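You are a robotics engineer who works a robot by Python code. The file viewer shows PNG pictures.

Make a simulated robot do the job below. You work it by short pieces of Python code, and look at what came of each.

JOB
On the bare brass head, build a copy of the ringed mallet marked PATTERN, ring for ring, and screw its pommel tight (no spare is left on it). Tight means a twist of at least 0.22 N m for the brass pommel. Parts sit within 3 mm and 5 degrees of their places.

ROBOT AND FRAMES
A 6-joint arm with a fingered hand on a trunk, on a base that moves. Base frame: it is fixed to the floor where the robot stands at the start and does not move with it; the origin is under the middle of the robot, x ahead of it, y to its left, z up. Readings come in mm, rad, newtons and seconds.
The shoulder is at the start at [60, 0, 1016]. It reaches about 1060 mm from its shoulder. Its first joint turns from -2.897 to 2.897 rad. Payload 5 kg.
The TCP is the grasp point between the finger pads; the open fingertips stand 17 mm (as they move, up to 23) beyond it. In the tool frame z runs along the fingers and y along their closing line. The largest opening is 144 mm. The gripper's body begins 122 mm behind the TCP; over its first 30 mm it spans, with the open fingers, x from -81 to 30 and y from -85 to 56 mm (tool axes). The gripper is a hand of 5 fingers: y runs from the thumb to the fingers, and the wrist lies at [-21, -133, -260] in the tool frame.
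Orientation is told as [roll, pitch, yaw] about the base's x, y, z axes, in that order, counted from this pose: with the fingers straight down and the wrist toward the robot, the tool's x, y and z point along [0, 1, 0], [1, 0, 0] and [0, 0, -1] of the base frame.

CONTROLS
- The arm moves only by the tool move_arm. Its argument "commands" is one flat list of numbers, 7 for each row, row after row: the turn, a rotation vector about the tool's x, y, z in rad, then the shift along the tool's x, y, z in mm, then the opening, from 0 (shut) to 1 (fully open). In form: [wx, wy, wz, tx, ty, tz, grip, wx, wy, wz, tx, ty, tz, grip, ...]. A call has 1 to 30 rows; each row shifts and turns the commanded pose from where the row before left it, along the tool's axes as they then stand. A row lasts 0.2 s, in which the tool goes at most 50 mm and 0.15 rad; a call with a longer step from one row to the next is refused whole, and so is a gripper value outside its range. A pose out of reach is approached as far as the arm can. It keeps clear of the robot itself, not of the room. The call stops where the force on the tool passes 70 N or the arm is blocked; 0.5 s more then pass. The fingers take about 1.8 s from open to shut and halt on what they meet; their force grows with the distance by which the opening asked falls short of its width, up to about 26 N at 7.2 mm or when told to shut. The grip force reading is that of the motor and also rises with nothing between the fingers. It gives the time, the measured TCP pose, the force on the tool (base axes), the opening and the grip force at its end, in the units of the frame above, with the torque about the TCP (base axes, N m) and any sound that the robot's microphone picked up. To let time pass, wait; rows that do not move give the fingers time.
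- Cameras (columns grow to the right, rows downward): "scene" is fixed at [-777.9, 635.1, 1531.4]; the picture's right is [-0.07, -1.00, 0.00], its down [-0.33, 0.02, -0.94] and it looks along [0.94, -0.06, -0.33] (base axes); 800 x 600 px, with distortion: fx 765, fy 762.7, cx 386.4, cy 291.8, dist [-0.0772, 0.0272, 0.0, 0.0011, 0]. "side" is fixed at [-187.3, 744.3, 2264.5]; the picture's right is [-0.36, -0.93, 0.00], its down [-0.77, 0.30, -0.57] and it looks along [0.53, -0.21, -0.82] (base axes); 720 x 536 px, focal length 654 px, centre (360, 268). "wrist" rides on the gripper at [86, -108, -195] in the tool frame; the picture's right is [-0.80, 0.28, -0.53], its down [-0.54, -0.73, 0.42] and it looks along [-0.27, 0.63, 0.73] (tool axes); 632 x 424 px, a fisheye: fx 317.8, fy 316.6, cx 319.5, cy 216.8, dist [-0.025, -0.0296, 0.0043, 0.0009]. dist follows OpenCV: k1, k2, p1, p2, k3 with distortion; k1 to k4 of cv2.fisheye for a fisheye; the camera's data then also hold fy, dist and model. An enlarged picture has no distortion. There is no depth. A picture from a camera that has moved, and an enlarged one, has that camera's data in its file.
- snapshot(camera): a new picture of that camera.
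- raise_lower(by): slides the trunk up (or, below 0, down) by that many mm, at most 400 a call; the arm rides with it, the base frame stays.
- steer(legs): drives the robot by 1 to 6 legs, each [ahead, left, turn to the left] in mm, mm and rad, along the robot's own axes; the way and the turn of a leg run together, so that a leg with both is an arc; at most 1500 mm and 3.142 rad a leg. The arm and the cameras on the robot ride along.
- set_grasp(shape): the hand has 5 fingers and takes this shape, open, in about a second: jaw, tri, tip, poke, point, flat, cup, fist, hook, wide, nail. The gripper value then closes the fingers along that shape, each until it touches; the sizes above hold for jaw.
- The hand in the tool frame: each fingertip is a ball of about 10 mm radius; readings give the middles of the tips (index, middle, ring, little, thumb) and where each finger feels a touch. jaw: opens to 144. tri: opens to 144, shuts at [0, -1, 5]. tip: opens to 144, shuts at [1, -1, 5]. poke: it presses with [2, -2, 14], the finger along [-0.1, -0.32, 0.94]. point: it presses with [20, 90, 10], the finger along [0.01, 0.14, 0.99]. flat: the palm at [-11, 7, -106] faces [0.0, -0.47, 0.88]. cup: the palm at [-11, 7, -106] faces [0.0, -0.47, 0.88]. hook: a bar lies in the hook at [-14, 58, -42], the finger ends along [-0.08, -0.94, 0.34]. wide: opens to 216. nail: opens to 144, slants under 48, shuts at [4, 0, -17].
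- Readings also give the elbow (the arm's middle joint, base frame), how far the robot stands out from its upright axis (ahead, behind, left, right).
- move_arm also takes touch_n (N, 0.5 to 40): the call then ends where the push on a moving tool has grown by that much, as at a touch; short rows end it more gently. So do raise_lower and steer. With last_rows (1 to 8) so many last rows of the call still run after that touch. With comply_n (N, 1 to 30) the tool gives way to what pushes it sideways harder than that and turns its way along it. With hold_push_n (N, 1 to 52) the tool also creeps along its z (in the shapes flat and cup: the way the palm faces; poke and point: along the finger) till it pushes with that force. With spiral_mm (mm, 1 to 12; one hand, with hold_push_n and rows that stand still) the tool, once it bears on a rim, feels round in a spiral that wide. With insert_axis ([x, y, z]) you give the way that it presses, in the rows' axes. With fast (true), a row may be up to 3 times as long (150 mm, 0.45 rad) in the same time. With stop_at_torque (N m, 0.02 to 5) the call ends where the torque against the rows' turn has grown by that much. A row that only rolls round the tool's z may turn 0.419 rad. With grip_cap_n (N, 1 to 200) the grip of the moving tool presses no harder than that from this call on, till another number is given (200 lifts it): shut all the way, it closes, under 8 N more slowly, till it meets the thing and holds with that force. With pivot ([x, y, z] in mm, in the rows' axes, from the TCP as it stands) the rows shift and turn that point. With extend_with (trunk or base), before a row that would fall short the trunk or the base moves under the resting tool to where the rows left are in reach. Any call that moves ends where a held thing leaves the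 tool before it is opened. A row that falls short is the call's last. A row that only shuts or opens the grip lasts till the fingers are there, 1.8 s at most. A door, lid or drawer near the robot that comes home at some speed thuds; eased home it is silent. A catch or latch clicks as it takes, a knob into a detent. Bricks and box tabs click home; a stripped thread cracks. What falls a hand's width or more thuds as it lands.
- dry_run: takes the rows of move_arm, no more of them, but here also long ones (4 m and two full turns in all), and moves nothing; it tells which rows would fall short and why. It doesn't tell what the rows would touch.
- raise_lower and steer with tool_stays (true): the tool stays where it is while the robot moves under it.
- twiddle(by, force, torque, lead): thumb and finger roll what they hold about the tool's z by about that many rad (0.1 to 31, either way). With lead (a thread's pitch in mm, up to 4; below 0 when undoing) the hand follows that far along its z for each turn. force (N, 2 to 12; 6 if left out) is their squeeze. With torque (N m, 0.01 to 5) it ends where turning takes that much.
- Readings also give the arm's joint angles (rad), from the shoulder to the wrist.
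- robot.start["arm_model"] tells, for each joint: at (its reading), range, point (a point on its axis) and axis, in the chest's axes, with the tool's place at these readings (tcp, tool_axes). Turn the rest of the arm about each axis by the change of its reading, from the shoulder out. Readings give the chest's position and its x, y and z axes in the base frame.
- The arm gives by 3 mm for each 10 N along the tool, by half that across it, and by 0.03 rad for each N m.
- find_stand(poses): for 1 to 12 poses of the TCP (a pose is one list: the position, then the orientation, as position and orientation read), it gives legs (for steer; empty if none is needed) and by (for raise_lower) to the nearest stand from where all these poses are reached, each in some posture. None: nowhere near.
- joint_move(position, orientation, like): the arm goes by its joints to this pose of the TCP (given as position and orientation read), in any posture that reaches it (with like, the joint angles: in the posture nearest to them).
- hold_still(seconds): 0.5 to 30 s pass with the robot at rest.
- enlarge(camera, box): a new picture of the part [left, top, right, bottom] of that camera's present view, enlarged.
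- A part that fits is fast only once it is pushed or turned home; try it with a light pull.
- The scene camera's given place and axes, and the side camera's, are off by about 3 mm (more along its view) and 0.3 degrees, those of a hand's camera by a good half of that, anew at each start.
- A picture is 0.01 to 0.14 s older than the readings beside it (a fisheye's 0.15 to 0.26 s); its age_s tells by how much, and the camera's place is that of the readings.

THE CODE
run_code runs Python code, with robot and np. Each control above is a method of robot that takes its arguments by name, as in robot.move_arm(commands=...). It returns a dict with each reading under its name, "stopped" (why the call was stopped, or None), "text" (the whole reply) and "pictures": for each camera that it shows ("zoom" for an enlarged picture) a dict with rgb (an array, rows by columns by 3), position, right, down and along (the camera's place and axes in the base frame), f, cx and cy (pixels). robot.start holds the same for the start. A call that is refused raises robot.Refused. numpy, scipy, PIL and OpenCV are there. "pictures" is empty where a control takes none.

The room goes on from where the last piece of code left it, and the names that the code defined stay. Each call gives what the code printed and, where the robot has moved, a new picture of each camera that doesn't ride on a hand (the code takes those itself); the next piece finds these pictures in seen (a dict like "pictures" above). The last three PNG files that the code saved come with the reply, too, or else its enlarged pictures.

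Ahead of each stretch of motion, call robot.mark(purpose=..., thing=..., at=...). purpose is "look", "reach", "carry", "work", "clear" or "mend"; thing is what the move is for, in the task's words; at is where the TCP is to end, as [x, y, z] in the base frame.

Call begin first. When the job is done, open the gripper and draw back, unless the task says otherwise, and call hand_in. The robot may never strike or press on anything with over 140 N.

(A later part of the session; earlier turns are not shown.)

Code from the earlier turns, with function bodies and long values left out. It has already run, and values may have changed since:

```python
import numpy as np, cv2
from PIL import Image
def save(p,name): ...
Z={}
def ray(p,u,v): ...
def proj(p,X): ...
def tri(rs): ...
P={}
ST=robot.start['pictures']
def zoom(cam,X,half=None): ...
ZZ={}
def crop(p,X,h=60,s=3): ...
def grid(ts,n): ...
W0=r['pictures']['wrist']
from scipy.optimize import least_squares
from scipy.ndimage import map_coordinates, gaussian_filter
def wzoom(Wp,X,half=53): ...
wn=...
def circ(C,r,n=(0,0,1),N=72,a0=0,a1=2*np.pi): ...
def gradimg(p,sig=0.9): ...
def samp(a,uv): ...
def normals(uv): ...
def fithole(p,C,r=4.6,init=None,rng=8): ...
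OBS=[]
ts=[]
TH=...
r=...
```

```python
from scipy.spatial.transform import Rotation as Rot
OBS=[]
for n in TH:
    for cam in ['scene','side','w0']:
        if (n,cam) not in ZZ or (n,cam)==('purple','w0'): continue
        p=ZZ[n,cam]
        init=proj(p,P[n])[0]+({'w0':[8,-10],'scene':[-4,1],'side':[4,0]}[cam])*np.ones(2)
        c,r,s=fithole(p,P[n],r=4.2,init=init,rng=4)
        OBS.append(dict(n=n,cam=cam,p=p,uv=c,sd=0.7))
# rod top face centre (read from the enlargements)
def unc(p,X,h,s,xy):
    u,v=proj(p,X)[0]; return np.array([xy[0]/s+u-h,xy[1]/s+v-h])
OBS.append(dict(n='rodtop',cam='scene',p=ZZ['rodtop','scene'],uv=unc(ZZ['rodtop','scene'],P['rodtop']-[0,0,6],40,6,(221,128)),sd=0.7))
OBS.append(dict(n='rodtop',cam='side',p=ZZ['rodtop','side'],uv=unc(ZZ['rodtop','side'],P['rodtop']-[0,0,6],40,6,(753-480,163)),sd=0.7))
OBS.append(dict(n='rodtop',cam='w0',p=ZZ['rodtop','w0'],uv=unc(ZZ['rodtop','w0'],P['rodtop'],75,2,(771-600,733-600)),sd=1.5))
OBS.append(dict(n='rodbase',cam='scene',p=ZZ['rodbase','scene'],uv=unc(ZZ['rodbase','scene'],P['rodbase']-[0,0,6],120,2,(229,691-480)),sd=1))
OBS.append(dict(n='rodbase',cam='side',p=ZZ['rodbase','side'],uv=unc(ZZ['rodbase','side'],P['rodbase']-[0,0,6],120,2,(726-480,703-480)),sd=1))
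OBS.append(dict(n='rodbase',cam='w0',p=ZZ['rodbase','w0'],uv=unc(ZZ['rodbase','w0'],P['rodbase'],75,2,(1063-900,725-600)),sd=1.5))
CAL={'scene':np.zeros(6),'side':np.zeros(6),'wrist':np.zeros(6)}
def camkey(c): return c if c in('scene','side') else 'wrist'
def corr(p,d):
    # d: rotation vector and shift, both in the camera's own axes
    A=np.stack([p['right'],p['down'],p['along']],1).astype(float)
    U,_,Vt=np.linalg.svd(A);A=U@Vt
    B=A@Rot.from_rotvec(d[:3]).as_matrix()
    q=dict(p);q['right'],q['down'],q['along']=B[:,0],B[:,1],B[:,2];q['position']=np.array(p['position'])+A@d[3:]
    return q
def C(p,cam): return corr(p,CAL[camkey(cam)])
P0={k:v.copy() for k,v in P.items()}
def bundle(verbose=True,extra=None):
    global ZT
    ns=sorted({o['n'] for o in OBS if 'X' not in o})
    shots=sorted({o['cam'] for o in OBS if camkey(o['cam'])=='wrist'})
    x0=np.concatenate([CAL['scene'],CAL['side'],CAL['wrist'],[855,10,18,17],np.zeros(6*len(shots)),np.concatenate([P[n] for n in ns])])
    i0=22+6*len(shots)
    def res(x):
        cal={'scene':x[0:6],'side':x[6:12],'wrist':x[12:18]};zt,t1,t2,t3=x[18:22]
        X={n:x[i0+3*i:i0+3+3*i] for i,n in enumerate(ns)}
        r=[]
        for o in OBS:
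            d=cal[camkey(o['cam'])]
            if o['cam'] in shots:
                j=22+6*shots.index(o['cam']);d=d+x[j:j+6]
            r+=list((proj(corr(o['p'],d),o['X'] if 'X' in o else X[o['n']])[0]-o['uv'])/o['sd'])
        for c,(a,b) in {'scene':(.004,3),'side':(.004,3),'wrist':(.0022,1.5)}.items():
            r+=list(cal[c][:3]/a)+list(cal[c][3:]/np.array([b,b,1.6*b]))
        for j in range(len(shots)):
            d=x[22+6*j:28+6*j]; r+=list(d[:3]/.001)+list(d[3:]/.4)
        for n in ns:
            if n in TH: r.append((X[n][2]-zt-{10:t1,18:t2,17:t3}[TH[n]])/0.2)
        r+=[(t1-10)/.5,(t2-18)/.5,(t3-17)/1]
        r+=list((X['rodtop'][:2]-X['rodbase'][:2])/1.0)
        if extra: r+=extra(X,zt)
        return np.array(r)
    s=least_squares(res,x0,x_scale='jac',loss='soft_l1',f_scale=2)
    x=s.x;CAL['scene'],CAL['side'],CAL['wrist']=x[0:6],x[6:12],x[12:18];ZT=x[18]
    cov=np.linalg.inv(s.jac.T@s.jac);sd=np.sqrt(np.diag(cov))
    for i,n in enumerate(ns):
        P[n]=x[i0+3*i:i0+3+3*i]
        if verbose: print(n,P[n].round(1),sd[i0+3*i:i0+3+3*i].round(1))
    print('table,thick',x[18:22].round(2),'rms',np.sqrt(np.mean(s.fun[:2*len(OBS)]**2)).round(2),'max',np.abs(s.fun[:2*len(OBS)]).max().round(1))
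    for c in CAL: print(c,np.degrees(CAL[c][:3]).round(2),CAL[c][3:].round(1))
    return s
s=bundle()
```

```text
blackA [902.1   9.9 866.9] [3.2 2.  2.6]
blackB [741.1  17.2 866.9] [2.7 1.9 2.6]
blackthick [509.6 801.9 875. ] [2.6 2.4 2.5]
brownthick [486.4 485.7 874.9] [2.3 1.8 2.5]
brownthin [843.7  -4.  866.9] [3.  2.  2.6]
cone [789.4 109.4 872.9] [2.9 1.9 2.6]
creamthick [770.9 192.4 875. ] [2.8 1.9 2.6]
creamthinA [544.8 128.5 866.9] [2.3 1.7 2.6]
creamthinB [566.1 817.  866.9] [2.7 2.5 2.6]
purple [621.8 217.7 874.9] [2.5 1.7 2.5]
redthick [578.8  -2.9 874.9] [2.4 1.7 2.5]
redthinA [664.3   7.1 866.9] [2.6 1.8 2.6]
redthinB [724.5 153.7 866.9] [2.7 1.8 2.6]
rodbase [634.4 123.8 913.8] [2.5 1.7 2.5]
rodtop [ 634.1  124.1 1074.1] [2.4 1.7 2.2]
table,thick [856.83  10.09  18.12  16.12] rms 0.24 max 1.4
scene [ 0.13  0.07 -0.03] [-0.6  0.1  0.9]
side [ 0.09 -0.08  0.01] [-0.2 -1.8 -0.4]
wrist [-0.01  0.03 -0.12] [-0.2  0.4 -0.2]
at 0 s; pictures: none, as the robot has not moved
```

```python
AM=robot.start['arm_model']
R0=np.array([[0,1,0],[1,0,0],[0,0,-1.]]).T
def Rof(o): return Rot.from_euler('xyz',o).as_matrix()@R0
def oof(R): return Rot.from_matrix(R@R0.T).as_euler('xyz')
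def Rg(yaw,tilt=0):
    # yaw about base z; tilt about the closing line, hand leaning to the little-finger side
    return Rot.from_euler('z',np.radians(yaw)).as_matrix()@R0@Rot.from_euler('y',np.radians(tilt)).as_matrix()
print(Rg(0,25).round(2))
q0=np.array(AM['at']);PT=np.array(AM['point']);AX=np.array(AM['axis']);RNG=np.array(AM['range'])
def fk(q,chest=np.array([0.4,0.4,1016.2]),pts=False):
    R=np.eye(3);t=np.zeros(3);js=[]
    for i in range(7):
        js.append(R@PT[i]+t+chest)
        if i==2: continue
        Ri=Rot.from_rotvec(AX[i]/np.linalg.norm(AX[i])*(q[i]-q0[i])).as_matrix()
        t=t+R@(PT[i]-Ri@PT[i]);R=R@Ri
    p=R@np.array(AM['tcp'])+t+chest;Rt=R@np.array(AM['tool_axes']).T
    return (p,Rt,js) if pts else (p,Rt)
IDX=[0,1,3,4,5,6]
def ik(p,R,qi=None,chest=np.array([0.4,0.4,1016.2])):
    qi=q0 if qi is None else np.array(qi)
    def f(x):
        q=np.zeros(7);q[IDX]=x;a,B=fk(q,chest)
        return np.concatenate([a-p,300*Rot.from_matrix(B@R.T).as_rotvec()])
    s=least_squares(f,np.clip(qi[IDX],RNG[IDX,0]+1e-3,RNG[IDX,1]-1e-3),bounds=(RNG[IDX,0],RNG[IDX,1]))
    q=np.zeros(7);q[IDX]=s.x
    return q,np.linalg.norm(s.fun)
for n,yaws,dz in [('rodtop',[-30,0,30,60],30),('rodbase',[-30,0,30,60],8),('cone',[-30,0,30,60],0),('blackA',[-30,0,30,60],0),('redthick',[0,30,60],0),('brownthick',[0,30,60],0),('creamthinB',[30,60,90],0)]:
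    for yaw in yaws:
        for tilt in [0,25]:
            q,e=ik(P[n]+[0,0,dz],Rg(yaw,tilt)); print(n,yaw,tilt,q.round(2),round(e,1))
```

```text
[[ 0.    1.    0.  ]
 [ 0.91  0.    0.42]
 [ 0.42  0.   -0.91]]
rodtop -30 0 [-0.37  0.08  0.    1.59 -0.91  1.29  0.69] 0.0
rodtop -30 25 [-0.2  -0.13  0.    1.9  -0.43  0.74  0.81] 0.0
rodtop 0 0 [-0.23  0.    0.    1.68 -0.44  0.98  0.05] 0.0
rodtop 0 25 [ 0.01 -0.02  0.    1.79  0.29  0.89 -0.37] 0.0
rodtop 30 0 [-0.08  0.06  0.    1.62  0.05  1.05 -0.86] 0.0
rodtop 30 25 [ 0.1   0.22  0.    1.5   0.36  1.38 -1.09] 0.0
rodtop 60 0 [ 0.    0.22  0.    1.42  0.18  1.43 -1.59] 0.0
rodtop 60 25 [ 0.09  0.52  0.    1.07  0.12  1.96 -1.63] 0.0
rodbase -30 0 [-0.37  0.19  0.    1.91 -0.98  0.87  1.15] 0.0
rodbase -30 25 [-0.2   0.04  0.    2.19 -0.79  0.25  1.46] 0.0
rodbase 0 0 [-0.23  0.12  0.    2.   -0.47  0.48  0.38] 0.0
rodbase 0 25 [ 0.01  0.14  0.    2.07  0.87  0.49 -0.81] 0.0
rodbase 30 0 [-0.08  0.17  0.    1.94  0.41  0.58 -1.02] 0.0
rodbase 30 25 [ 0.11  0.35  0.    1.78  0.66  1.04 -1.34] 0.0
rodbase 60 0 [ 0.01  0.31  0.    1.75  0.47  1.02 -1.76] 0.0
rodbase 60 25 [ 0.09  0.61  0.    1.4   0.33  1.57 -1.73] 0.0
cone -30 0 [-0.25  0.63  0.    1.41 -0.9   0.86  0.98] 0.0
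cone -30 25 [-0.12  0.48  0.    1.72 -0.52  0.23  1.15] 0.0
cone 0 0 [-0.15  0.57  0.    1.5  -0.34  0.51  0.17] 0.0
cone 0 25 [ 0.03  0.59  0.    1.55  0.75  0.56 -0.72] 0.0
cone 30 0 [-0.04  0.63  0.    1.4   0.35  0.69 -1.03] 0.0
cone 30 25 [ 0.1   0.84  0.    1.13  0.53  1.16 -1.22] 0.0
cone 60 0 [ 0.03  0.8   0.    1.11  0.36  1.18 -1.7 ] 0.0
cone 60 25 [ 0.09  1.35  0.    0.21  0.12  1.97 -1.61] 10.5
blackA -30 0 [-0.08  0.95  0.    0.86 -0.74  0.97  0.59] 0.0
blackA -30 25 [ 0.05  0.78  0.    1.24 -0.02  0.41  0.45] 0.0
blackA 0 0 [ 0.02  0.91  0.    0.94 -0.18  0.75 -0.22] 0.0
blackA 0 25 [ 0.17  0.98  0.    0.9   0.46  0.88 -0.64] 0.0
blackA 30 0 [ 0.1   1.08  0.    0.65  0.17  1.08 -1.1 ] 0.0
blackA 30 25 [ 0.21  1.37  0.    0.21  0.3   1.51 -1.12] 32.1
blackA 60 0 [ 0.15  1.32  0.    0.21  0.15  1.56 -1.71] 30.1
blackA 60 25 [ 0.2   1.36  0.    0.21  0.22  1.77 -1.62] 100.8
redthick 0 0 [ 0.06  0.02  0.    2.25  0.1   0.27 -0.28] 0.0
redthick 0 25 [ 0.33  0.14  0.    2.21  1.04  0.68 -1.34] 0.0
redthick 30 0 [ 0.21  0.12  0.    2.14  0.71  0.64 -1.58] 0.0
redthick 30 25 [ 0.37  0.36  0.    1.9   0.64  1.16 -1.66] 0.0
redthick 60 0 [ 0.27  0.28  0.    1.93  0.51  1.09 -2.11] 0.0
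redthick 60 25 [ 0.31  0.58  0.    1.56  0.26  1.61 -2.  ] 0.0
brownthick 0 0 [-1.01  0.43  0.    1.71 -1.04  0.93  1.27] 0.0
brownthick 0 25 [-0.88  0.26  0.    2.04  2.05 -0.32 -0.97] 0.0
brownthick 30 0 [-0.89  0.34  0.    1.84 -0.7   0.48  0.72] 0.0
brownthick 30 25 [-0.68  0.32  0.    1.96  1.    0.31 -0.75] 0.0
brownthick 60 0 [-0.76  0.36  0.    1.81  0.36  0.45 -0.79] 0.0
brownthick 60 25 [-0.57  0.5   0.    1.69  0.77  0.88 -1.25] 0.0
creamthinB 30 0 [-1.07  1.34  0.    0.21 -0.68  1.09  0.37] 54.7
creamthinB 30 25 [-0.95  1.37  0.    0.21 -0.17  0.91  0.31] 15.2
creamthinB 60 0 [-0.99  1.34  0.    0.21 -0.22  0.98 -0.33] 50.5
creamthinB 60 25 [-0.87  1.38  0.    0.21  0.29  1.02 -0.47] 57.5
creamthinB 90 0 [-0.92  1.35  0.    0.21  0.15  1.08 -1.06] 74.8
creamthinB 90 25 [-0.83  1.39  0.    0.21  0.42  1.25 -1.06] 121.0
at 0 s; pictures: none, as the robot has not moved
```

```python
P['pommel']=P0['pommel']+[4.5,0,1.5]
for b in [(0,150),(30,130),(60,110)]:
    ch=np.array([b[0],b[1],1016.2]);print('base',b)
    for n,yaw,tilt,dz in [('rodtop',30,25,20),('rodbase',30,25,8),('rodtop',30,0,20),('cone',35,25,0),('blackA',-10,0,0),('blackA',10,0,0),('redthick',30,0,0),('creamthinA',45,0,0),('brownthick',60,20,0),('creamthinB',50,0,0),('blackthick',50,0,0),('pommel',60,0,0)]:
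        q,e=ik(P[n]+[0,0,dz],Rg(yaw,tilt),chest=ch); print('  ',n,yaw,tilt,q.round(2),round(e,1))
ZZ['pb','w0']=wzoom(W0,np.array([835,160,885.]),half=70)
ZZ['pb','side']=zoom('side',np.array([835,160,885.]))
ZZ['pb','scene']=zoom('scene',np.array([835,160,885.]))
save(ZZ['pb','w0'],'a.png');save(ZZ['pb','side'],'b.png');save(ZZ['pb','scene'],'c.png')
```

```text
base (0, 150)
   rodtop 30 25 [ 0.37  0.33  0.    1.38  0.29  1.62 -1.37] 0.0
   rodbase 30 25 [ 0.37  0.44  0.    1.65  0.51  1.29 -1.55] 0.0
   rodtop 30 0 [ 0.23  0.09  0.    1.6   0.18  1.19 -1.26] 0.0
   cone 35 25 [ 0.31  1.03  0.    0.8   0.34  1.54 -1.44] 0.0
   blackA -10 0 [ 0.19  0.96  0.    0.84 -0.19  0.8  -0.24] 0.0
   blackA 10 0 [ 0.25  1.06  0.    0.68  0.08  0.97 -0.84] 0.0
   redthick 30 0 [ 0.52  0.25  0.    1.96  0.61  0.89 -1.86] 0.0
   creamthinA 45 0 [ 0.31  0.14  0.    2.13  0.66  0.89 -1.96] 0.0
   brownthick 60 20 [-0.35  0.3   0.    1.96  0.74  0.93 -1.51] 0.0
   creamthinB 50 0 [-0.9   0.89  0.    0.97 -0.22  0.73 -0.15] 0.0
   blackthick 50 0 [-0.95  0.72  0.    1.24 -0.25  0.62 -0.01] 0.0
   pommel 60 0 [-0.61  0.28  0.    1.9   0.51  0.51 -1.08] 0.0
base (30, 130)
   rodtop 30 25 [ 0.36  0.22  0.    1.52  0.31  1.58 -1.37] 0.0
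   rodbase 30 25 [ 0.36  0.36  0.    1.78  0.55  1.25 -1.56] 0.0
   rodtop 30 0 [ 0.2  -0.01  0.    1.71  0.19  1.16 -1.23] 0.0
   cone 35 25 [ 0.3   0.88  0.    1.06  0.41  1.43 -1.48] 0.0
   blackA -10 0 [ 0.17  0.83  0.    1.08 -0.18  0.68 -0.17] 0.0
   blackA 10 0 [ 0.24  0.89  0.    0.97  0.16  0.83 -0.84] 0.0
   redthick 30 0 [ 0.52  0.16  0.    2.08  0.64  0.87 -1.88] 0.0
   creamthinA 45 0 [ 0.29  0.05  0.    2.24  0.68  0.85 -1.96] 0.0
   brownthick 60 20 [-0.41  0.25  0.    2.03  0.78  0.87 -1.48] 0.0
   creamthinB 50 0 [-0.95  0.88  0.    0.99 -0.27  0.73 -0.06] 0.0
   blackthick 50 0 [-1.01  0.72  0.    1.24 -0.32  0.63  0.08] 0.0
   pommel 60 0 [-0.68  0.25  0.    1.94  0.47  0.47 -0.97] 0.0
base (60, 110)
   rodtop 30 25 [ 0.34  0.12  0.    1.65  0.33  1.54 -1.36] 0.0
   rodbase 30 25 [ 0.34  0.27  0.    1.9   0.58  1.21 -1.57] 0.0
   rodtop 30 0 [ 0.17 -0.1   0.    1.81  0.18  1.13 -1.19] 0.0
   cone 35 25 [ 0.28  0.77  0.    1.25  0.47  1.34 -1.5 ] 0.0
   blackA -10 0 [ 0.15  0.72  0.    1.26 -0.18  0.59 -0.11] 0.0
   blackA 10 0 [ 0.22  0.77  0.    1.18  0.22  0.72 -0.84] 0.0
   redthick 30 0 [ 0.51  0.07  0.    2.19  0.67  0.85 -1.9 ] 0.0
   creamthinA 45 0 [ 0.26 -0.04  0.    2.34  0.71  0.83 -1.94] 0.0
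   brownthick 60 20 [-0.48  0.21  0.    2.09  0.83  0.81 -1.44] 0.0
   creamthinB 50 0 [-1.    0.88  0.    0.99 -0.32  0.74  0.02] 0.0
   blackthick 50 0 [-1.06  0.73  0.    1.23 -0.38  0.65  0.17] 0.0
   pommel 60 0 [-0.75  0.23  0.    1.97  0.41  0.42 -0.83] 0.0
at 0 s; pictures: a.png, b.png, c.png
```

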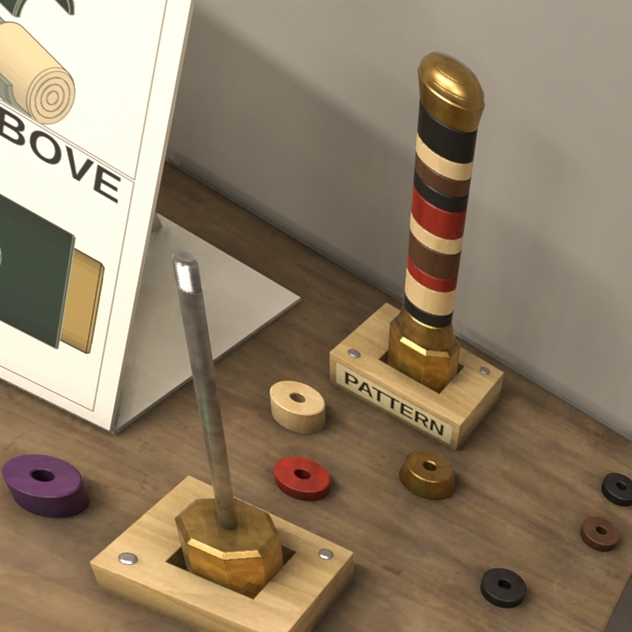

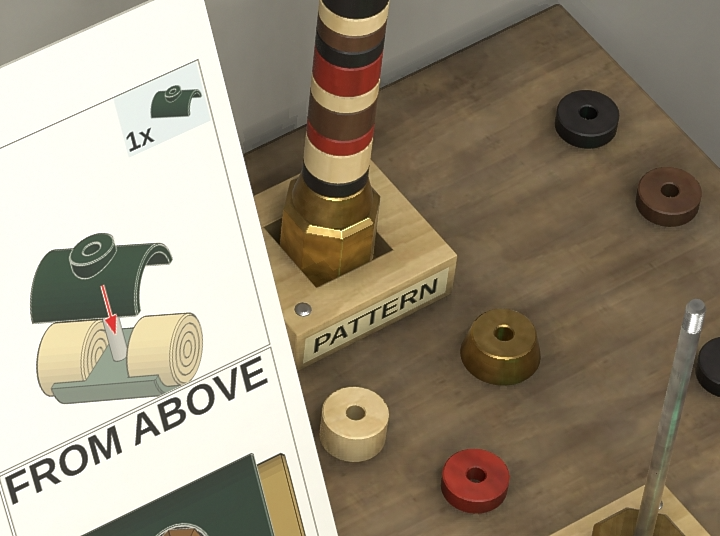

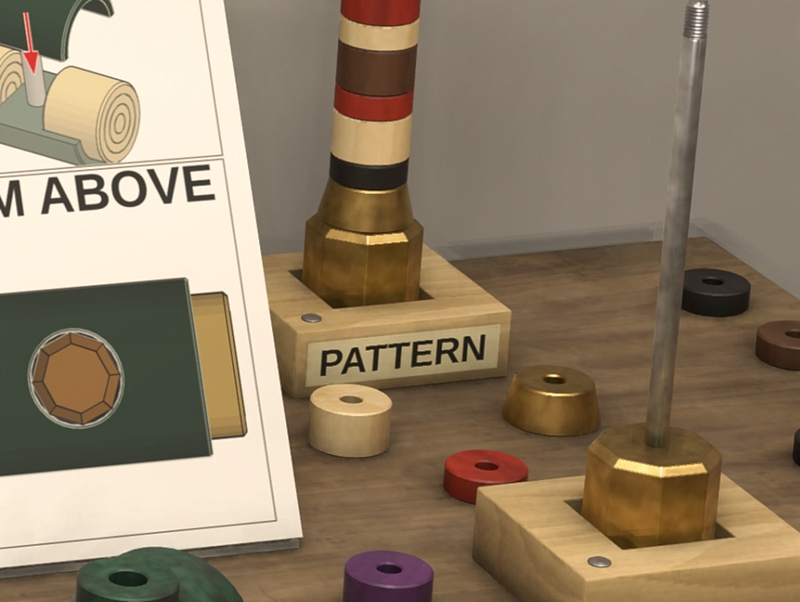

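```python
def onz(p,u,v,z):
    o,d=ray(p,u,v);return o+d*(z-o[2])/d[2]
w=C(ZZ['pb','w0'],'w0');sd_=C(ZZ['pb','side'],'side');sc_=C(ZZ['pb','scene'],'scene')
print('patblk FR',tri([ray(w,459,425),ray(sd_,456,256),ray(sc_,511,311)]))
print('patblk FL',tri([ray(w,331,353),ray(sc_,296,334)]))
print('patblk BR',tri([ray(w,503,374),ray(sc_,423,241)]))
print('pattop',tri([ray(w,453,68),ray(C(Z['sd1'],'side'),197,45),ray(C(Z['sc1'],'scene'),235,48)]))
print('board BR',tri([ray(w,113,432),ray(sc_,301,538)]))
print('board foot back',onz(w,299,298,858))
print('board TR',tri([ray(C(Z['sc1'],'scene'),130,15),ray(C(Z['sd1'],'side'),111,75)]))
for uv in [(92,562),(190,477),(353,555)]: print('blk',onz(w,*uv,885).round(1))
# mast
a=[ray(ST['scene'],778,300),ray(ST['scene'],735,580)]
b=[ray(ST['side'],600,513),ray(ST['side'],715,428)]
for ra in a:
  for rb in b:
    A=np.array([ra[1][:2],-rb[1][:2]]).T;t=np.linalg.solve(A,rb[0][:2]-ra[0][:2]);X=ra[0]+t[0]*ra[1];print('mast',X.round(),[proj(ST['scene'],[X[0]+bx,X[1]+by,1300])[0].round() for bx,by in [(0,0),(45,105),(30,100)]])
```

```text
patblk FR (array([830.23374711, 115.17843425, 885.1433214 ]), [0.05118701810668878, 0.2334055030723289, 0.2734207257863056])
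patblk FL (array([815.73846982, 202.71184287, 883.80576325]), [0.21691725500362305, 0.21691725500344902])
patblk BR (array([906.73168356, 128.56002755, 885.58510399]), [0.01162579151990941, 0.01162579151985753])
pattop (array([ 861.14629787,  166.32086403, 1086.47563077]), [0.038646878780772755, 0.18155725846028858, 0.20807179949825302])
board BR (array([678.0886833 , 233.17123136, 861.36352504]), [0.1287392481873391, 0.128739248187408])
board foot back [868.03942622 267.16151271 858.        ]
board TR (array([ 823.48169543,  258.09354839, 1123.02801405]), [0.4235309915502495, 0.42353099155014834])
blk [588.5 160.1 885. ]
blk [665.4 174.1 885. ]
blk [680.5  86.3 885. ]
mast [ -39.  160. 1253.] [array([785., 258.]), array([674., 248.]), array([684., 252.])]
mast [ -56.  171. 1259.] [array([784., 263.]), array([671., 253.]), array([681., 257.])]
mast [-35. 144. 871.] [array([798., 257.]), array([687., 247.]), array([697., 251.])]
mast [-53. 155. 887.] [array([797., 262.]), array([684., 252.]), array([694., 255.])]
at 0 s; pictures: none, as the robot has not moved
```

```python
robot.mark(purpose='reach',thing='brass cone (collar) for the bare head',at=[540,-107,1148])
r=robot.steer(legs=[[45,105,0]]);print(r['text'])
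r=robot.set_grasp(shape='tip');print(r['text'])
LAST=r
tcp=np.array(r['position'])
Zh=zoom('side',tcp+[-30,0,100],half=85);save(Zh,'a.png')
W1=robot.snapshot(camera='wrist')['pictures']['wrist']
Image.fromarray(cv2.resize(np.asarray(W1['rgb']).astype(np.uint8),None,fx=1.6,fy=1.6,interpolation=cv2.INTER_CUBIC)).save('b.png')
Zs=zoom('scene',tcp+[-30,0,100],half=130);save(Zs,'c.png')
```

```text
t: 1.5
position: [540.5, -103.8, 1148.5]
orientation: [-0.001, 0.001, 0.001]
force: [0.2, 0.4, 0.5]
torque: [-0.03, -0.01, -0.01]
gripper_width: 143.8
gripper_force: 0.0
shape: jaw
fingertips: [[8.7, 81.5, 5.9], [-15.9, 81.5, 5.6], [-38.5, 83.2, 0.2], [-61.4, 80.0, -25.8], [0.1, -83.7, 3.0]]
joint angles: [0.656, -0.194, 0.0, 1.766, 0.082, 1.26, -1.119]
elbow: [82.8, 126.0, 1371.7]
trunk travel left (down, up): [-425.0, 165.0]
robot x, y, heading: [47.2, 106.8, 0.004]
stands out: [603.0, 319.0, 319.0, 319.0]
chest position: [45.3, 106.4, 1015.6]
chest axes: [[1.0, 0.0018, -0.0004], [-0.0018, 1.0, 0.0], [0.0004, 0.0, 1.0]]
t: 2.4
position: [540.3, -103.7, 1148.7]
orientation: [-0.001, 0.001, -0.001]
force: [0.6, 0.0, -0.3]
torque: [0.0, -0.02, 0.0]
gripper_width: 135.9
gripper_force: 0.1
shape: tip
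fingertips: [[-0.8, 81.0, 3.9], [-13.4, -5.3, -61.2], [-35.6, -10.0, -73.8], [-51.4, -11.2, -81.8], [0.1, -83.7, 3.0]]
joint angles: [0.656, -0.194, 0.0, 1.768, 0.08, 1.26, -1.117]
elbow: [82.8, 126.0, 1371.7]
trunk travel left (down, up): [-425.0, 165.0]
robot x, y, heading: [47.2, 106.9, 0.004]
stands out: [589.0, 319.0, 319.0, 319.0]
chest position: [45.3, 106.5, 1015.6]
chest axes: [[1.0, 0.0018, -0.0003], [-0.0018, 1.0, 0.0], [0.0003, 0.0, 1.0]]
Traceback (most recent call last):
  File "code12", line 10, in <module>
    Zs=zoom('scene',tcp+[-30,0,100],half=130);save(Zs,'c.png')
  File "code4", line 7, in zoom
    r=robot.enlarge(camera=cam,box=[int(round(u-w)),int(round(v-h)),int(round(u+w)),int(round(v+h))])
Refused: 880 is not a number from 0 to 800
at 5 s; pictures: scene, side, a.png, b.png
```

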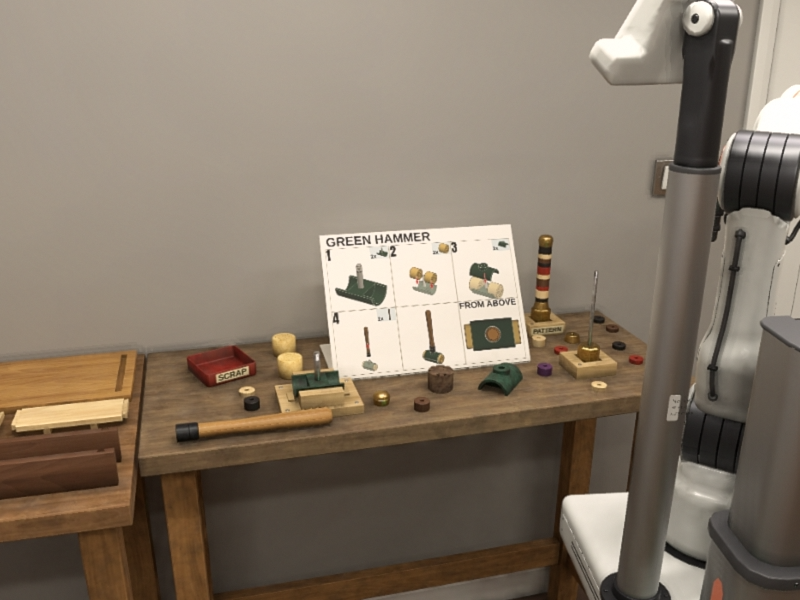

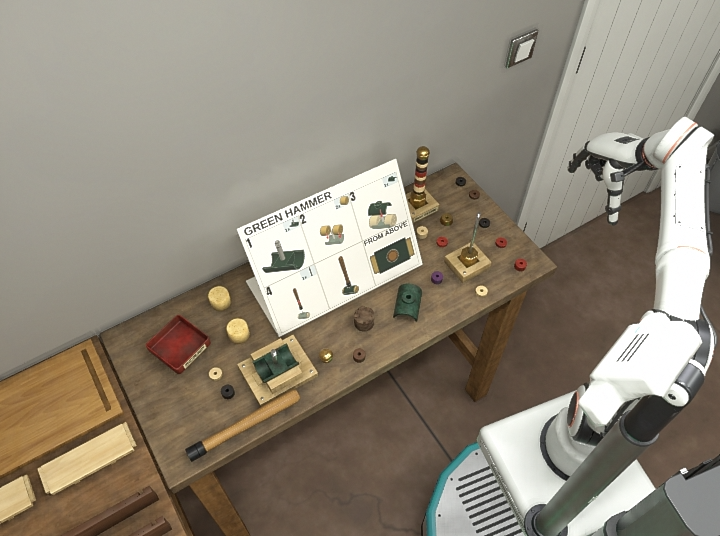

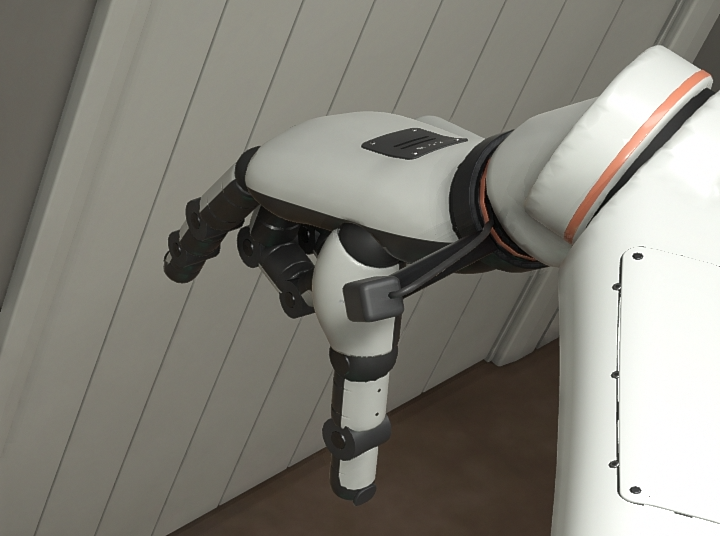

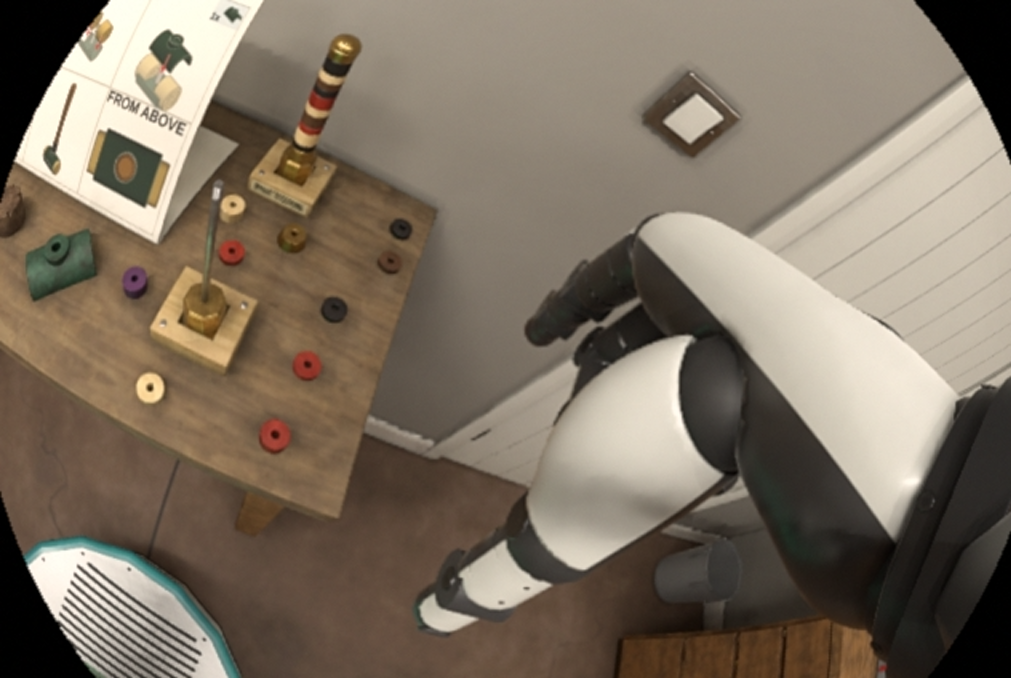

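```python
def zoom(cam,X,half=None):
    p=ST[cam];u,v=proj(C(p,cam),X)[0]
    H,W=p['rgb'].shape[:2]
    w=W/6/2 if half is None else half; h=w*H/W
    u=np.clip(u,w,W-w);v=np.clip(v,h,H-h)
    return robot.enlarge(camera=cam,box=[int(round(u-w)),int(round(v-h)),int(round(u+w)),int(round(v+h))])['pictures']['zoom']
def addshot(tag,Wp,ns,rng=8,show=True):
    ts=[]
    for n in ns:
        p=wzoom(Wp,P[n]);ZZ[n,tag]=p;pc=C(p,tag)
        c,r_,s=fithole(pc,P[n],r=4.2,rng=rng)
        ok=s>0.42
        if ok: OBS.append(dict(n=n,cam=tag,p=p,uv=c,sd=0.8))
        print(n,(c-proj(pc,P[n])[0]).round(1),round(r_,2),round(s,2),ok)
        im,M=crop(pc,P[n],h=50,s=2)
        for q in proj(pc,circ(P[n],r_,N=24))-proj(pc,P[n])[0]+c: cv2.circle(im,tuple(np.round(M@[*q,1]).astype(int)),1,(0,255,0),-1)
        ts.append(im)
    return ts
ts=addshot('w1',W1,['cone','blackA','blackB','creamthick','redthinA','redthinB','creamthinA','redthick','brownthin','purple'])
p=wzoom(W1,P['rodtop']);ZZ['rodtop','w1']=p
im,M=crop(C(p,'w1'),P['rodtop'],h=25,s=4);cv2.drawMarker(im,(100,100),(0,255,0),0,10,1);ts.append(im)
Image.fromarray(grid(ts,6)).save('a.png')
s=bundle()
def seg(a,b,r,n=5): return [list(np.array(a)+(np.array(b)-np.array(a))*t)+[r] for t in np.linspace(0,1,n)]
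def handmodel(width):
    h=width/2+10
    S=[]
    S+=seg([0,h,4],[3,h*0.55+32,-45],10.5,6)+seg([3,h*0.55+32,-45],[8,42,-95],12,5)
    S+=seg([0,-h,3],[0,-h*0.75-16,-30],11.5,4)+seg([0,-h*0.75-16,-30],[2,-h*0.5-32,-68],13,4)+seg([4,-h*0.35-36,-92],[6,-50,-125],24,4)
    for x,z in [(-14,-45),(-37,-55),(-58,-62)]:
        S+=seg([x,42,-97],[x,42,z],12,4)+seg([x,42,z],[x,5,z+5],11,4)+seg([x,5,z+5],[x,-8,z-18],10,2)
    for t in np.linspace(0,1,5):
        S+=seg([10-4*t,34-86*t,-108-58*t],[-60+10*t,34-86*t,-108-58*t],22+6*t,4)
    S+=seg([-21,-72,-180],[-21,-133,-260],43,5)
    S+=[[92,-117,-206,25]]+seg([92,-117,-206],[10,-100,-200],10,5)
    return np.array(S)
def overlay(p,pos,R,width,col=(0,255,0)):
    im=np.asarray(p['rgb']).astype(np.uint8).copy();S=handmodel(width);X=pos+S[:,:3]@R.T
    for x,rr in zip(X,S[:,3]):
        uv=proj(p,x)[0];d=(x-p['position'])@p['along']
        cv2.circle(im,tuple(np.round(uv).astype(int)),int(rr*p['f']/d),col,1)
    return im
Image.fromarray(overlay(C(Zh,'side'),np.array(LAST['position']),Rof(LAST['orientation']),144)).save('b.png')
```

```text
cone [ 7.7 -0.4] 4.12 0.53 True
blackA [6.9 0.3] 4.12 0.53 True
blackB [ 7.4 -0.6] 4.28 0.43 True
creamthick [ 7.3 -1. ] 4.12 0.53 True
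redthinA [ 7.1 -1.3] 4.28 0.46 True
redthinB [ 7.7 -1.1] 4.2 0.53 True
creamthinA [ 7.6 -2.7] 4.12 0.59 True
redthick [ 7.  -2.3] 4.28 0.49 True
brownthin [7.  0.3] 4.12 0.51 True
purple [ 7.7 -1.7] 4.12 0.58 True
blackA [902.6   8.5 866.6] [3.  2.  2.5]
blackB [741.6  15.9 866.6] [2.6 1.8 2.5]
blackthick [511.3 801.2 874.6] [2.5 2.3 2.4]
brownthick [487.6 484.8 874.6] [2.2 1.8 2.4]
brownthin [844.2  -5.4 866.6] [2.9 1.9 2.5]
cone [790.  108.1 872.6] [2.7 1.8 2.5]
creamthick [771.7 191.2 874.7] [2.7 1.8 2.5]
creamthinA [545.5 127.5 866.6] [2.2 1.6 2.5]
creamthinB [567.8 816.2 866.6] [2.6 2.4 2.5]
purple [622.7 216.5 874.6] [2.4 1.7 2.4]
redthick [579.3  -3.9 874.6] [2.3 1.7 2.4]
redthinA [664.8   5.9 866.6] [2.4 1.8 2.5]
redthinB [725.3 152.5 866.6] [2.6 1.8 2.5]
rodbase [635.  122.8 913.5] [2.4 1.7 2.4]
rodtop [ 634.6  123.  1073.9] [2.3 1.7 2.1]
table,thick [856.49  10.09  18.11  16.13] rms 0.27 max 1.3
scene [0.13 0.12 0.  ] [-1.1 -0.1  1.6]
side [ 0.09 -0.07  0.09] [-0.1 -2.7  0.1]
wrist [-0.04  0.04 -0.15] [-0.3  0.7 -0.4]
at 16 s; pictures: a.png, b.png
```

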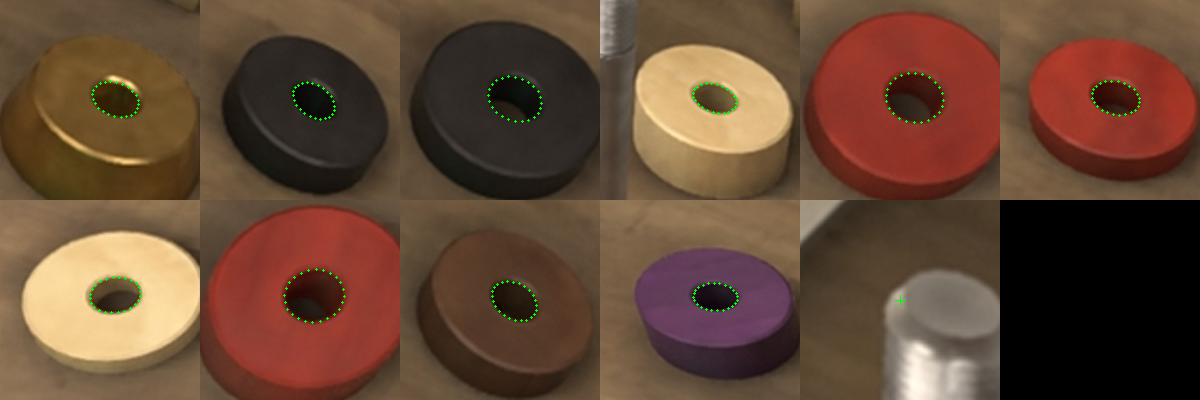

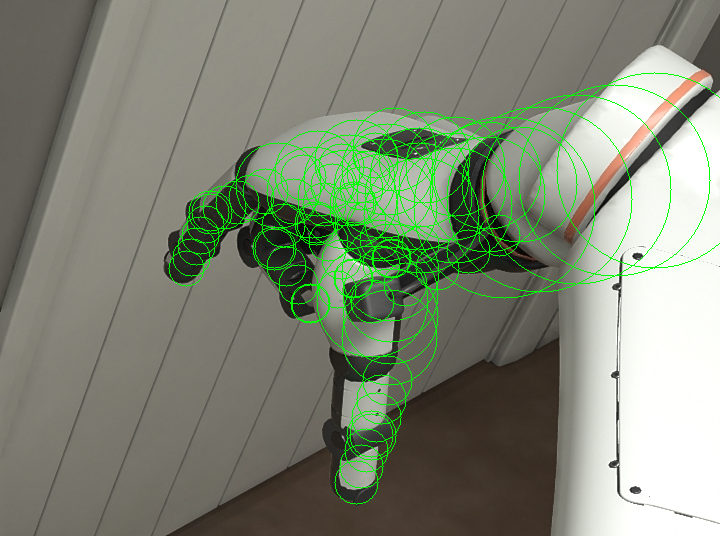

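```python
OBS.append(dict(n='rodtop',cam='w1',p=ZZ['rodtop','w1'],uv=unc(C(ZZ['rodtop','w1'],'w1'),P['rodtop'],25,4,(0,0))*0+ (proj(corr(ZZ['rodtop','w1'],np.r_[np.radians([-0.01,0.03,-0.12]),-0.2,0.4,-0.2]),[634.1,124.1,1074.1])[0]+np.array([52,3])/4),sd=1.5))
ONTABLE=set(TH)|{'pommel'}
STACK=0.
def dcyl(X,c,r,z0,z1):
    a=np.hypot(X[:,0]-c[0],X[:,1]-c[1])-r;b=np.maximum(z0-X[:,2],X[:,2]-z1)
    return np.where((a>0)&(b>0),np.hypot(a,b),np.maximum(a,b))
def dbox(X,c,Rb,h):
    q=np.abs((X-c)@Rb)-h
    return np.linalg.norm(np.maximum(q,0),axis=1)+np.minimum(q.max(1),0)
Rt=Rot.from_euler('z',np.radians(9.6)).as_matrix()
bBR=np.array([678.5,232.5,860]);bTR=np.array([824,257,1123.]);bu=(bTR-bBR)/np.linalg.norm(bTR-bBR);bv=Rt[:,1];bn=np.cross(bu,bv)
def clear(pos,R,width,skip=(),table=True):
    S=handmodel(width);X=pos+S[:,:3]@R.T;rr=S[:,3];D={}
    D['rod']=dcyl(X,P['rodtop'],4,900,P['rodtop'][2]);D['head']=dcyl(X,P['rodtop'],24,860,914)
    if STACK>0: D['stack']=dcyl(X,P['rodtop'],16,900,914+STACK)
    D['block']=dbox(X,np.array([635,123,871]),Rt,np.array([39,45,14.5]))
    D['pattern']=dcyl(X,[861.5,165.5],18,860,1087);D['phead']=dcyl(X,[861.5,165.5],24,860,914)
    D['pblock']=dbox(X,np.array([861.5,165,871]),Rt,np.array([39,45,14.5]))
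    D['board']=dbox(X,(bBR+bTR)/2+bv*210,np.stack([bu,bv,bn],1),np.array([151,210,3]))
    D['plug']=dcyl(X,[545,428],28,856,902);D['shell']=dcyl(X,[560,305],52,856,895)
    D['jig']=dbox(X,np.array([520,678,875]),Rt,np.array([55,75,19]));D['vice']=dbox(X,np.array([520,678,890]),Rt,np.array([42,48,30]));D['bolt']=dcyl(X,[520,678],7,860,965)
    for n in ONTABLE: D[n]=dcyl(X,P[n],19.5 if n in('cone','pommel') else 16,850,P[n][2])
    out={k:float((v-rr).min()) for k,v in D.items() if k not in skip}
    if table: out['table']=float((X[:,2]-rr-ZT)[S[:,2]<-28].min())
    return sorted([(round(v,1),k) for k,v in out.items()])
for n,w_ in [('cone',48),('creamthick',44),('blackB',44),('redthinA',44)]:
    print(n)
    for tilt in [0,15,25]:
        for yaw in [-20,-10,0,10,20,30,40,50,60]:
            R=Rg(yaw,tilt);pos=np.array([*P[n][:2],ZT+12])-R@[0,0,4]
            print('  ',tilt,yaw,clear(pos,R,w_,skip=[n])[:3])
    if n=='creamthick':break
for tilt in [10,15,20,25,30]:
    R=Rg(30,tilt);pos=np.array([*P['rodtop'][:2],925])-R@[0,0,4];print(tilt,clear(pos,R,36)[:4])
```

```text
cone
   0 -20 [(8.4, 'pblock'), (8.5, 'rod'), (19.0, 'redthinB')]
   0 -10 [(1.7, 'pblock'), (9.1, 'rod'), (22.2, 'redthinB')]
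   0 0 [(-5.0, 'pblock'), (18.6, 'rod'), (20.4, 'pattern')]
   0 10 [(-7.9, 'pblock'), (14.9, 'phead'), (17.5, 'pattern')]
   0 20 [(-7.7, 'pblock'), (5.9, 'rod'), (9.0, 'phead')]
   0 30 [(-17.2, 'rod'), (-6.4, 'pblock'), (5.7, 'phead')]
   0 40 [(-7.7, 'rod'), (-3.5, 'pblock'), (5.6, 'phead')]
   0 50 [(0.5, 'pblock'), (8.7, 'phead'), (14.4, 'pattern')]
   0 60 [(5.6, 'pblock'), (11.5, 'pattern'), (11.7, 'phead')]
   15 -20 [(9.1, 'pblock'), (14.1, 'rod'), (19.1, 'redthinB')]
   15 -10 [(3.3, 'pblock'), (22.4, 'redthinB'), (31.8, 'table')]
   15 0 [(-1.9, 'pblock'), (19.6, 'rod'), (26.8, 'redthinB')]
   15 10 [(-6.9, 'pblock'), (12.0, 'rod'), (25.6, 'phead')]
   15 20 [(-8.3, 'pblock'), (17.3, 'rod'), (17.4, 'phead')]
   15 30 [(-7.8, 'pblock'), (10.6, 'phead'), (16.4, 'pattern')]
   15 40 [(-6.0, 'pblock'), (5.8, 'phead'), (11.7, 'pattern')]
   15 50 [(-2.7, 'pblock'), (4.2, 'phead'), (10.0, 'pattern')]
   15 60 [(1.7, 'pblock'), (6.1, 'phead'), (11.9, 'pattern')]
   25 -20 [(9.1, 'pblock'), (19.2, 'redthinB'), (25.1, 'blackB')]
   25 -10 [(3.3, 'pblock'), (17.6, 'rod'), (22.5, 'redthinB')]
   25 0 [(-1.6, 'pblock'), (21.1, 'rod'), (26.9, 'redthinB')]
   25 10 [(-6.1, 'pblock'), (29.5, 'phead'), (29.8, 'table')]
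   25 20 [(-9.2, 'pblock'), (23.6, 'phead'), (29.6, 'pattern')]
   25 30 [(-9.2, 'pblock'), (15.1, 'phead'), (21.1, 'pattern')]
   25 40 [(-8.0, 'pblock'), (7.9, 'phead'), (13.9, 'pattern')]
   25 50 [(-5.1, 'pblock'), (3.2, 'phead'), (9.2, 'pattern')]
   25 60 [(-1.0, 'pblock'), (1.9, 'phead'), (7.9, 'pattern')]
creamthick
   0 -20 [(0.4, 'pblock'), (6.5, 'board'), (8.0, 'phead')]
   0 -10 [(-2.1, 'pblock'), (9.4, 'phead'), (14.4, 'board')]
   0 0 [(-3.5, 'pblock'), (13.5, 'phead'), (14.0, 'redthinB')]
   0 10 [(-3.8, 'pblock'), (6.3, 'rod'), (9.1, 'redthinB')]
   0 20 [(-2.0, 'pblock'), (1.9, 'pattern'), (5.0, 'redthinB')]
   0 30 [(-8.3, 'pattern'), (2.2, 'redthinB'), (3.6, 'pblock')]
   0 40 [(-14.8, 'pattern'), (1.3, 'redthinB'), (8.5, 'phead')]
   0 50 [(-14.4, 'pattern'), (2.3, 'redthinB'), (8.4, 'phead')]
   0 60 [(-15.0, 'rod'), (-7.3, 'pattern'), (5.1, 'redthinB')]
   15 -20 [(-13.6, 'rod'), (2.8, 'pblock'), (10.7, 'phead')]
   15 -10 [(-22.0, 'rod'), (-0.5, 'pblock'), (7.5, 'phead')]
   15 0 [(-10.7, 'rod'), (-2.8, 'pblock'), (7.4, 'phead')]
   15 10 [(-4.0, 'pblock'), (7.3, 'phead'), (8.8, 'redthinB')]
   15 20 [(-4.0, 'pblock'), (-2.0, 'phead'), (2.7, 'pattern')]
   15 30 [(-9.0, 'pattern'), (-8.8, 'phead'), (-1.0, 'pblock')]
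   15 40 [(-19.7, 'pattern'), (-9.4, 'phead'), (1.3, 'redthinB')]
   15 50 [(-35.7, 'pattern'), (-10.5, 'phead'), (2.4, 'redthinB')]
   15 60 [(-31.1, 'pattern'), (-11.0, 'phead'), (5.3, 'redthinB')]
   25 -20 [(-42.9, 'rod'), (4.3, 'pblock'), (14.0, 'phead')]
   25 -10 [(-16.3, 'rod'), (0.4, 'pblock'), (8.1, 'phead')]
   25 0 [(-2.5, 'pblock'), (4.9, 'phead'), (10.2, 'rod')]
   25 10 [(-4.3, 'pblock'), (5.3, 'phead'), (8.0, 'redthinB')]
   25 20 [(-4.9, 'pblock'), (-2.2, 'phead'), (1.8, 'pattern')]
   25 30 [(-11.5, 'phead'), (-8.1, 'pattern'), (-3.7, 'pblock')]
   25 40 [(-22.2, 'phead'), (-21.5, 'pattern'), (1.3, 'redthinB')]
   25 50 [(-33.8, 'pattern'), (-22.7, 'phead'), (2.4, 'redthinB')]
   25 60 [(-30.1, 'pattern'), (-22.3, 'phead'), (2.8, 'pblock')]
10 [(-10.1, 'rod'), (1.1, 'head'), (29.0, 'block'), (67.2, 'creamthinA')]
15 [(-0.4, 'rod'), (1.1, 'head'), (29.0, 'block'), (67.2, 'creamthinA')]
20 [(1.1, 'head'), (9.5, 'rod'), (28.9, 'block'), (67.2, 'creamthinA')]
25 [(1.1, 'head'), (12.5, 'rod'), (28.9, 'block'), (67.2, 'creamthinA')]
30 [(1.0, 'head'), (12.5, 'rod'), (28.9, 'block'), (67.2, 'creamthinA')]
at 16 s; pictures: none, as the robot has not moved
```

```python
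from scipy.interpolate import PchipInterpolator, CubicSpline
from scipy.spatial.transform import Slerp
def cur(): return np.array(LAST['position'],float),Rof(LAST['orientation'])
def rows_from(poses,start=None):
    p,R=cur() if start is None else start
    out=[]
    for p2,R2,g in poses:
        out+=list(Rot.from_matrix(R.T@R2).as_rotvec())+list(R.T@(np.array(p2)-p))+[float(np.clip(g,0,1))]
        p,R=np.array(p2),R2
    return [float(x) for x in out]
def path(wps,g0,vmax=42,wmax=0.125,start=None,ease=(True,True)):
    """wps: (pos,R,grip); a smooth curve through them, eased at both ends"""
    p,R=cur() if start is None else start
    Ps=np.array([p]+[w[0] for w in wps],float);Rs=Rot.from_matrix([R]+[w[1] for w in wps]);G=[g0]+[w[2] for w in wps]
    d=[max(np.linalg.norm(Ps[i+1]-Ps[i])/vmax,(Rs[i].inv()*Rs[i+1]).magnitude()/wmax,1e-3) for i in range(len(wps))]
    s=np.r_[0,np.cumsum(d)]
    fp=PchipInterpolator(s,Ps);rv=(Rs*Rs[0].inv()).as_rotvec();fr=PchipInterpolator(s,rv)
    ss=np.linspace(0,s[-1],400);pp=fp(ss);rr=Rot.from_rotvec(fr(ss))
    dl=np.maximum(np.linalg.norm(np.diff(pp,axis=0),axis=1)/vmax,(rr[:-1].inv()*rr[1:]).magnitude()/wmax)
    L=np.r_[0,np.cumsum(dl+1e-9)]
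    n=int(np.ceil(L[-1]+0.9*ease[0]+1.2*ease[1]));n=max(n,1)
    v=np.ones(n)
    if n>=3:
        if ease[0]: v[0]=0.4;v[1]=min(v[1],0.8)
        if ease[1]: v[-1]=0.25;v[-2]=min(v[-2],0.65)
    t=np.interp(np.cumsum(v)/v.sum()*L[-1],L,ss)
    return [(fp(x),(Rot.from_rotvec(fr(x))*Rs[0]).as_matrix(),np.interp(x,s,G)) for x in t]
def check(poses,skip=(),w=None):
    worst={};q=np.array(LAST['joint angles']);ch=np.array(LAST['chest position']);dq=0;emax=0;q5=9
    pv=cur()
    for p,R,g in poses:
        for t in (0.33,0.66,1):
            Ri=Slerp([0,1],Rot.from_matrix([pv[1],R]))(t).as_matrix()
            for v,k in clear(pv[0]+(p-pv[0])*t,Ri,w if w else max(g*144,32),skip): worst[k]=min(worst.get(k,999),v)
        pv=(p,R)
        q2,e=ik(p,R,q,ch);dq=max(dq,np.abs(q2-q).max());q=q2;emax=max(emax,e);q5=min(q5,abs(q[5]))
    print(len(poses),'rows; clear',sorted([(v,k) for k,v in worst.items()])[:5],'max dq',round(dq,2),'ikerr',round(emax,1),'min|q6|',round(q5,2),'q',q.round(2))
def brief(r):
    print({k:r[k] for k in ['t','stopped','position','orientation','force','torque','gripper_width','gripper_force'] if k in r})
    f=r['fingertips'];print('  index',f[0],'thumb',f[4],{k:v for k,v in r.items() if 'touch' in k or 'sound' in k or 'feel' in k})
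def go(poses,start=None,full=False,**kw):
    global LAST
    r=robot.move_arm(commands=rows_from(poses,start),**kw);LAST=r
    if full: print(r['text'])
    else: brief(r)
    print('  off target',(np.array(r['position'])-poses[-1][0]).round(1),np.degrees(Rot.from_matrix(Rof(r['orientation'])@poses[-1][1].T).as_rotvec()).round(2))
    return r
for yaw in [-35,-30,-25,-20]:
  for tilt in [20,25]:
    R=Rg(yaw,tilt);pos=np.array([*P['cone'][:2],ZT+12])-R@[0,0,4]
    print(yaw,tilt,clear(pos,R,48,skip=['cone'])[:3],ik(pos,R,chest=np.array(LAST['chest position']))[0].round(2))
R=Rg(-25,22);G=np.array([*P['cone'][:2],ZT+12])-R@[0,0,4]
pre=G-R[:,2]*45
ps=path([(np.array([725,-5,1050.]),Rg(-22,18),0.4),(pre,R,0.34)],1.0)
check(ps,skip=['cone']);print(robot.dry_run(commands=rows_from(ps))['text'])
```

```text
-35 20 [(-10.5, 'rod'), (17.2, 'redthinB'), (18.0, 'pblock')] [ 0.02  0.37  0.    1.86 -0.57  0.25  1.1 ]
-35 25 [(2.2, 'rod'), (17.1, 'redthinB'), (18.0, 'pblock')] [ 0.06  0.36  0.    1.91 -0.28  0.13  0.9 ]
-30 20 [(1.7, 'rod'), (15.0, 'pblock'), (17.4, 'redthinB')] [ 0.05  0.38  0.    1.85 -0.21  0.22  0.67]
-30 25 [(15.0, 'pblock'), (15.7, 'rod'), (17.4, 'redthinB')] [0.09 0.37 0.   1.89 0.39 0.15 0.15]
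-25 20 [(12.1, 'pblock'), (14.3, 'rod'), (18.0, 'redthinB')] [0.08 0.39 0.   1.84 0.18 0.23 0.2 ]
-25 25 [(12.1, 'pblock'), (18.1, 'redthinB'), (23.7, 'blackB')] [ 0.12  0.39  0.    1.87  0.73  0.22 -0.32]
-20 20 [(9.1, 'pblock'), (19.1, 'redthinB'), (27.2, 'rod')] [ 0.11  0.4   0.    1.82  0.46  0.28 -0.19]
-20 25 [(9.1, 'pblock'), (19.2, 'redthinB'), (25.1, 'blackB')] [ 0.15  0.41  0.    1.84  0.86  0.3  -0.57]
12 rows; clear [(36.0, 'pblock'), (40.1, 'rod'), (46.1, 'redthinB'), (64.7, 'phead'), (66.1, 'block')] max dq 0.17 ikerr 0.0 min|q6| 0.32 q [0.13 0.32 0.   1.84 0.3  0.32 0.03]
every row is in reach
fingertips at the last pose, as now bent (base frame): [[857.0, 59.0, 911.0], [762.0, 60.0, 971.0], [747.0, 40.0, 973.0], [738.0, 23.0, 975.0], [708.0, 128.0, 911.0]]
at 18 s; pictures: scene, side
```

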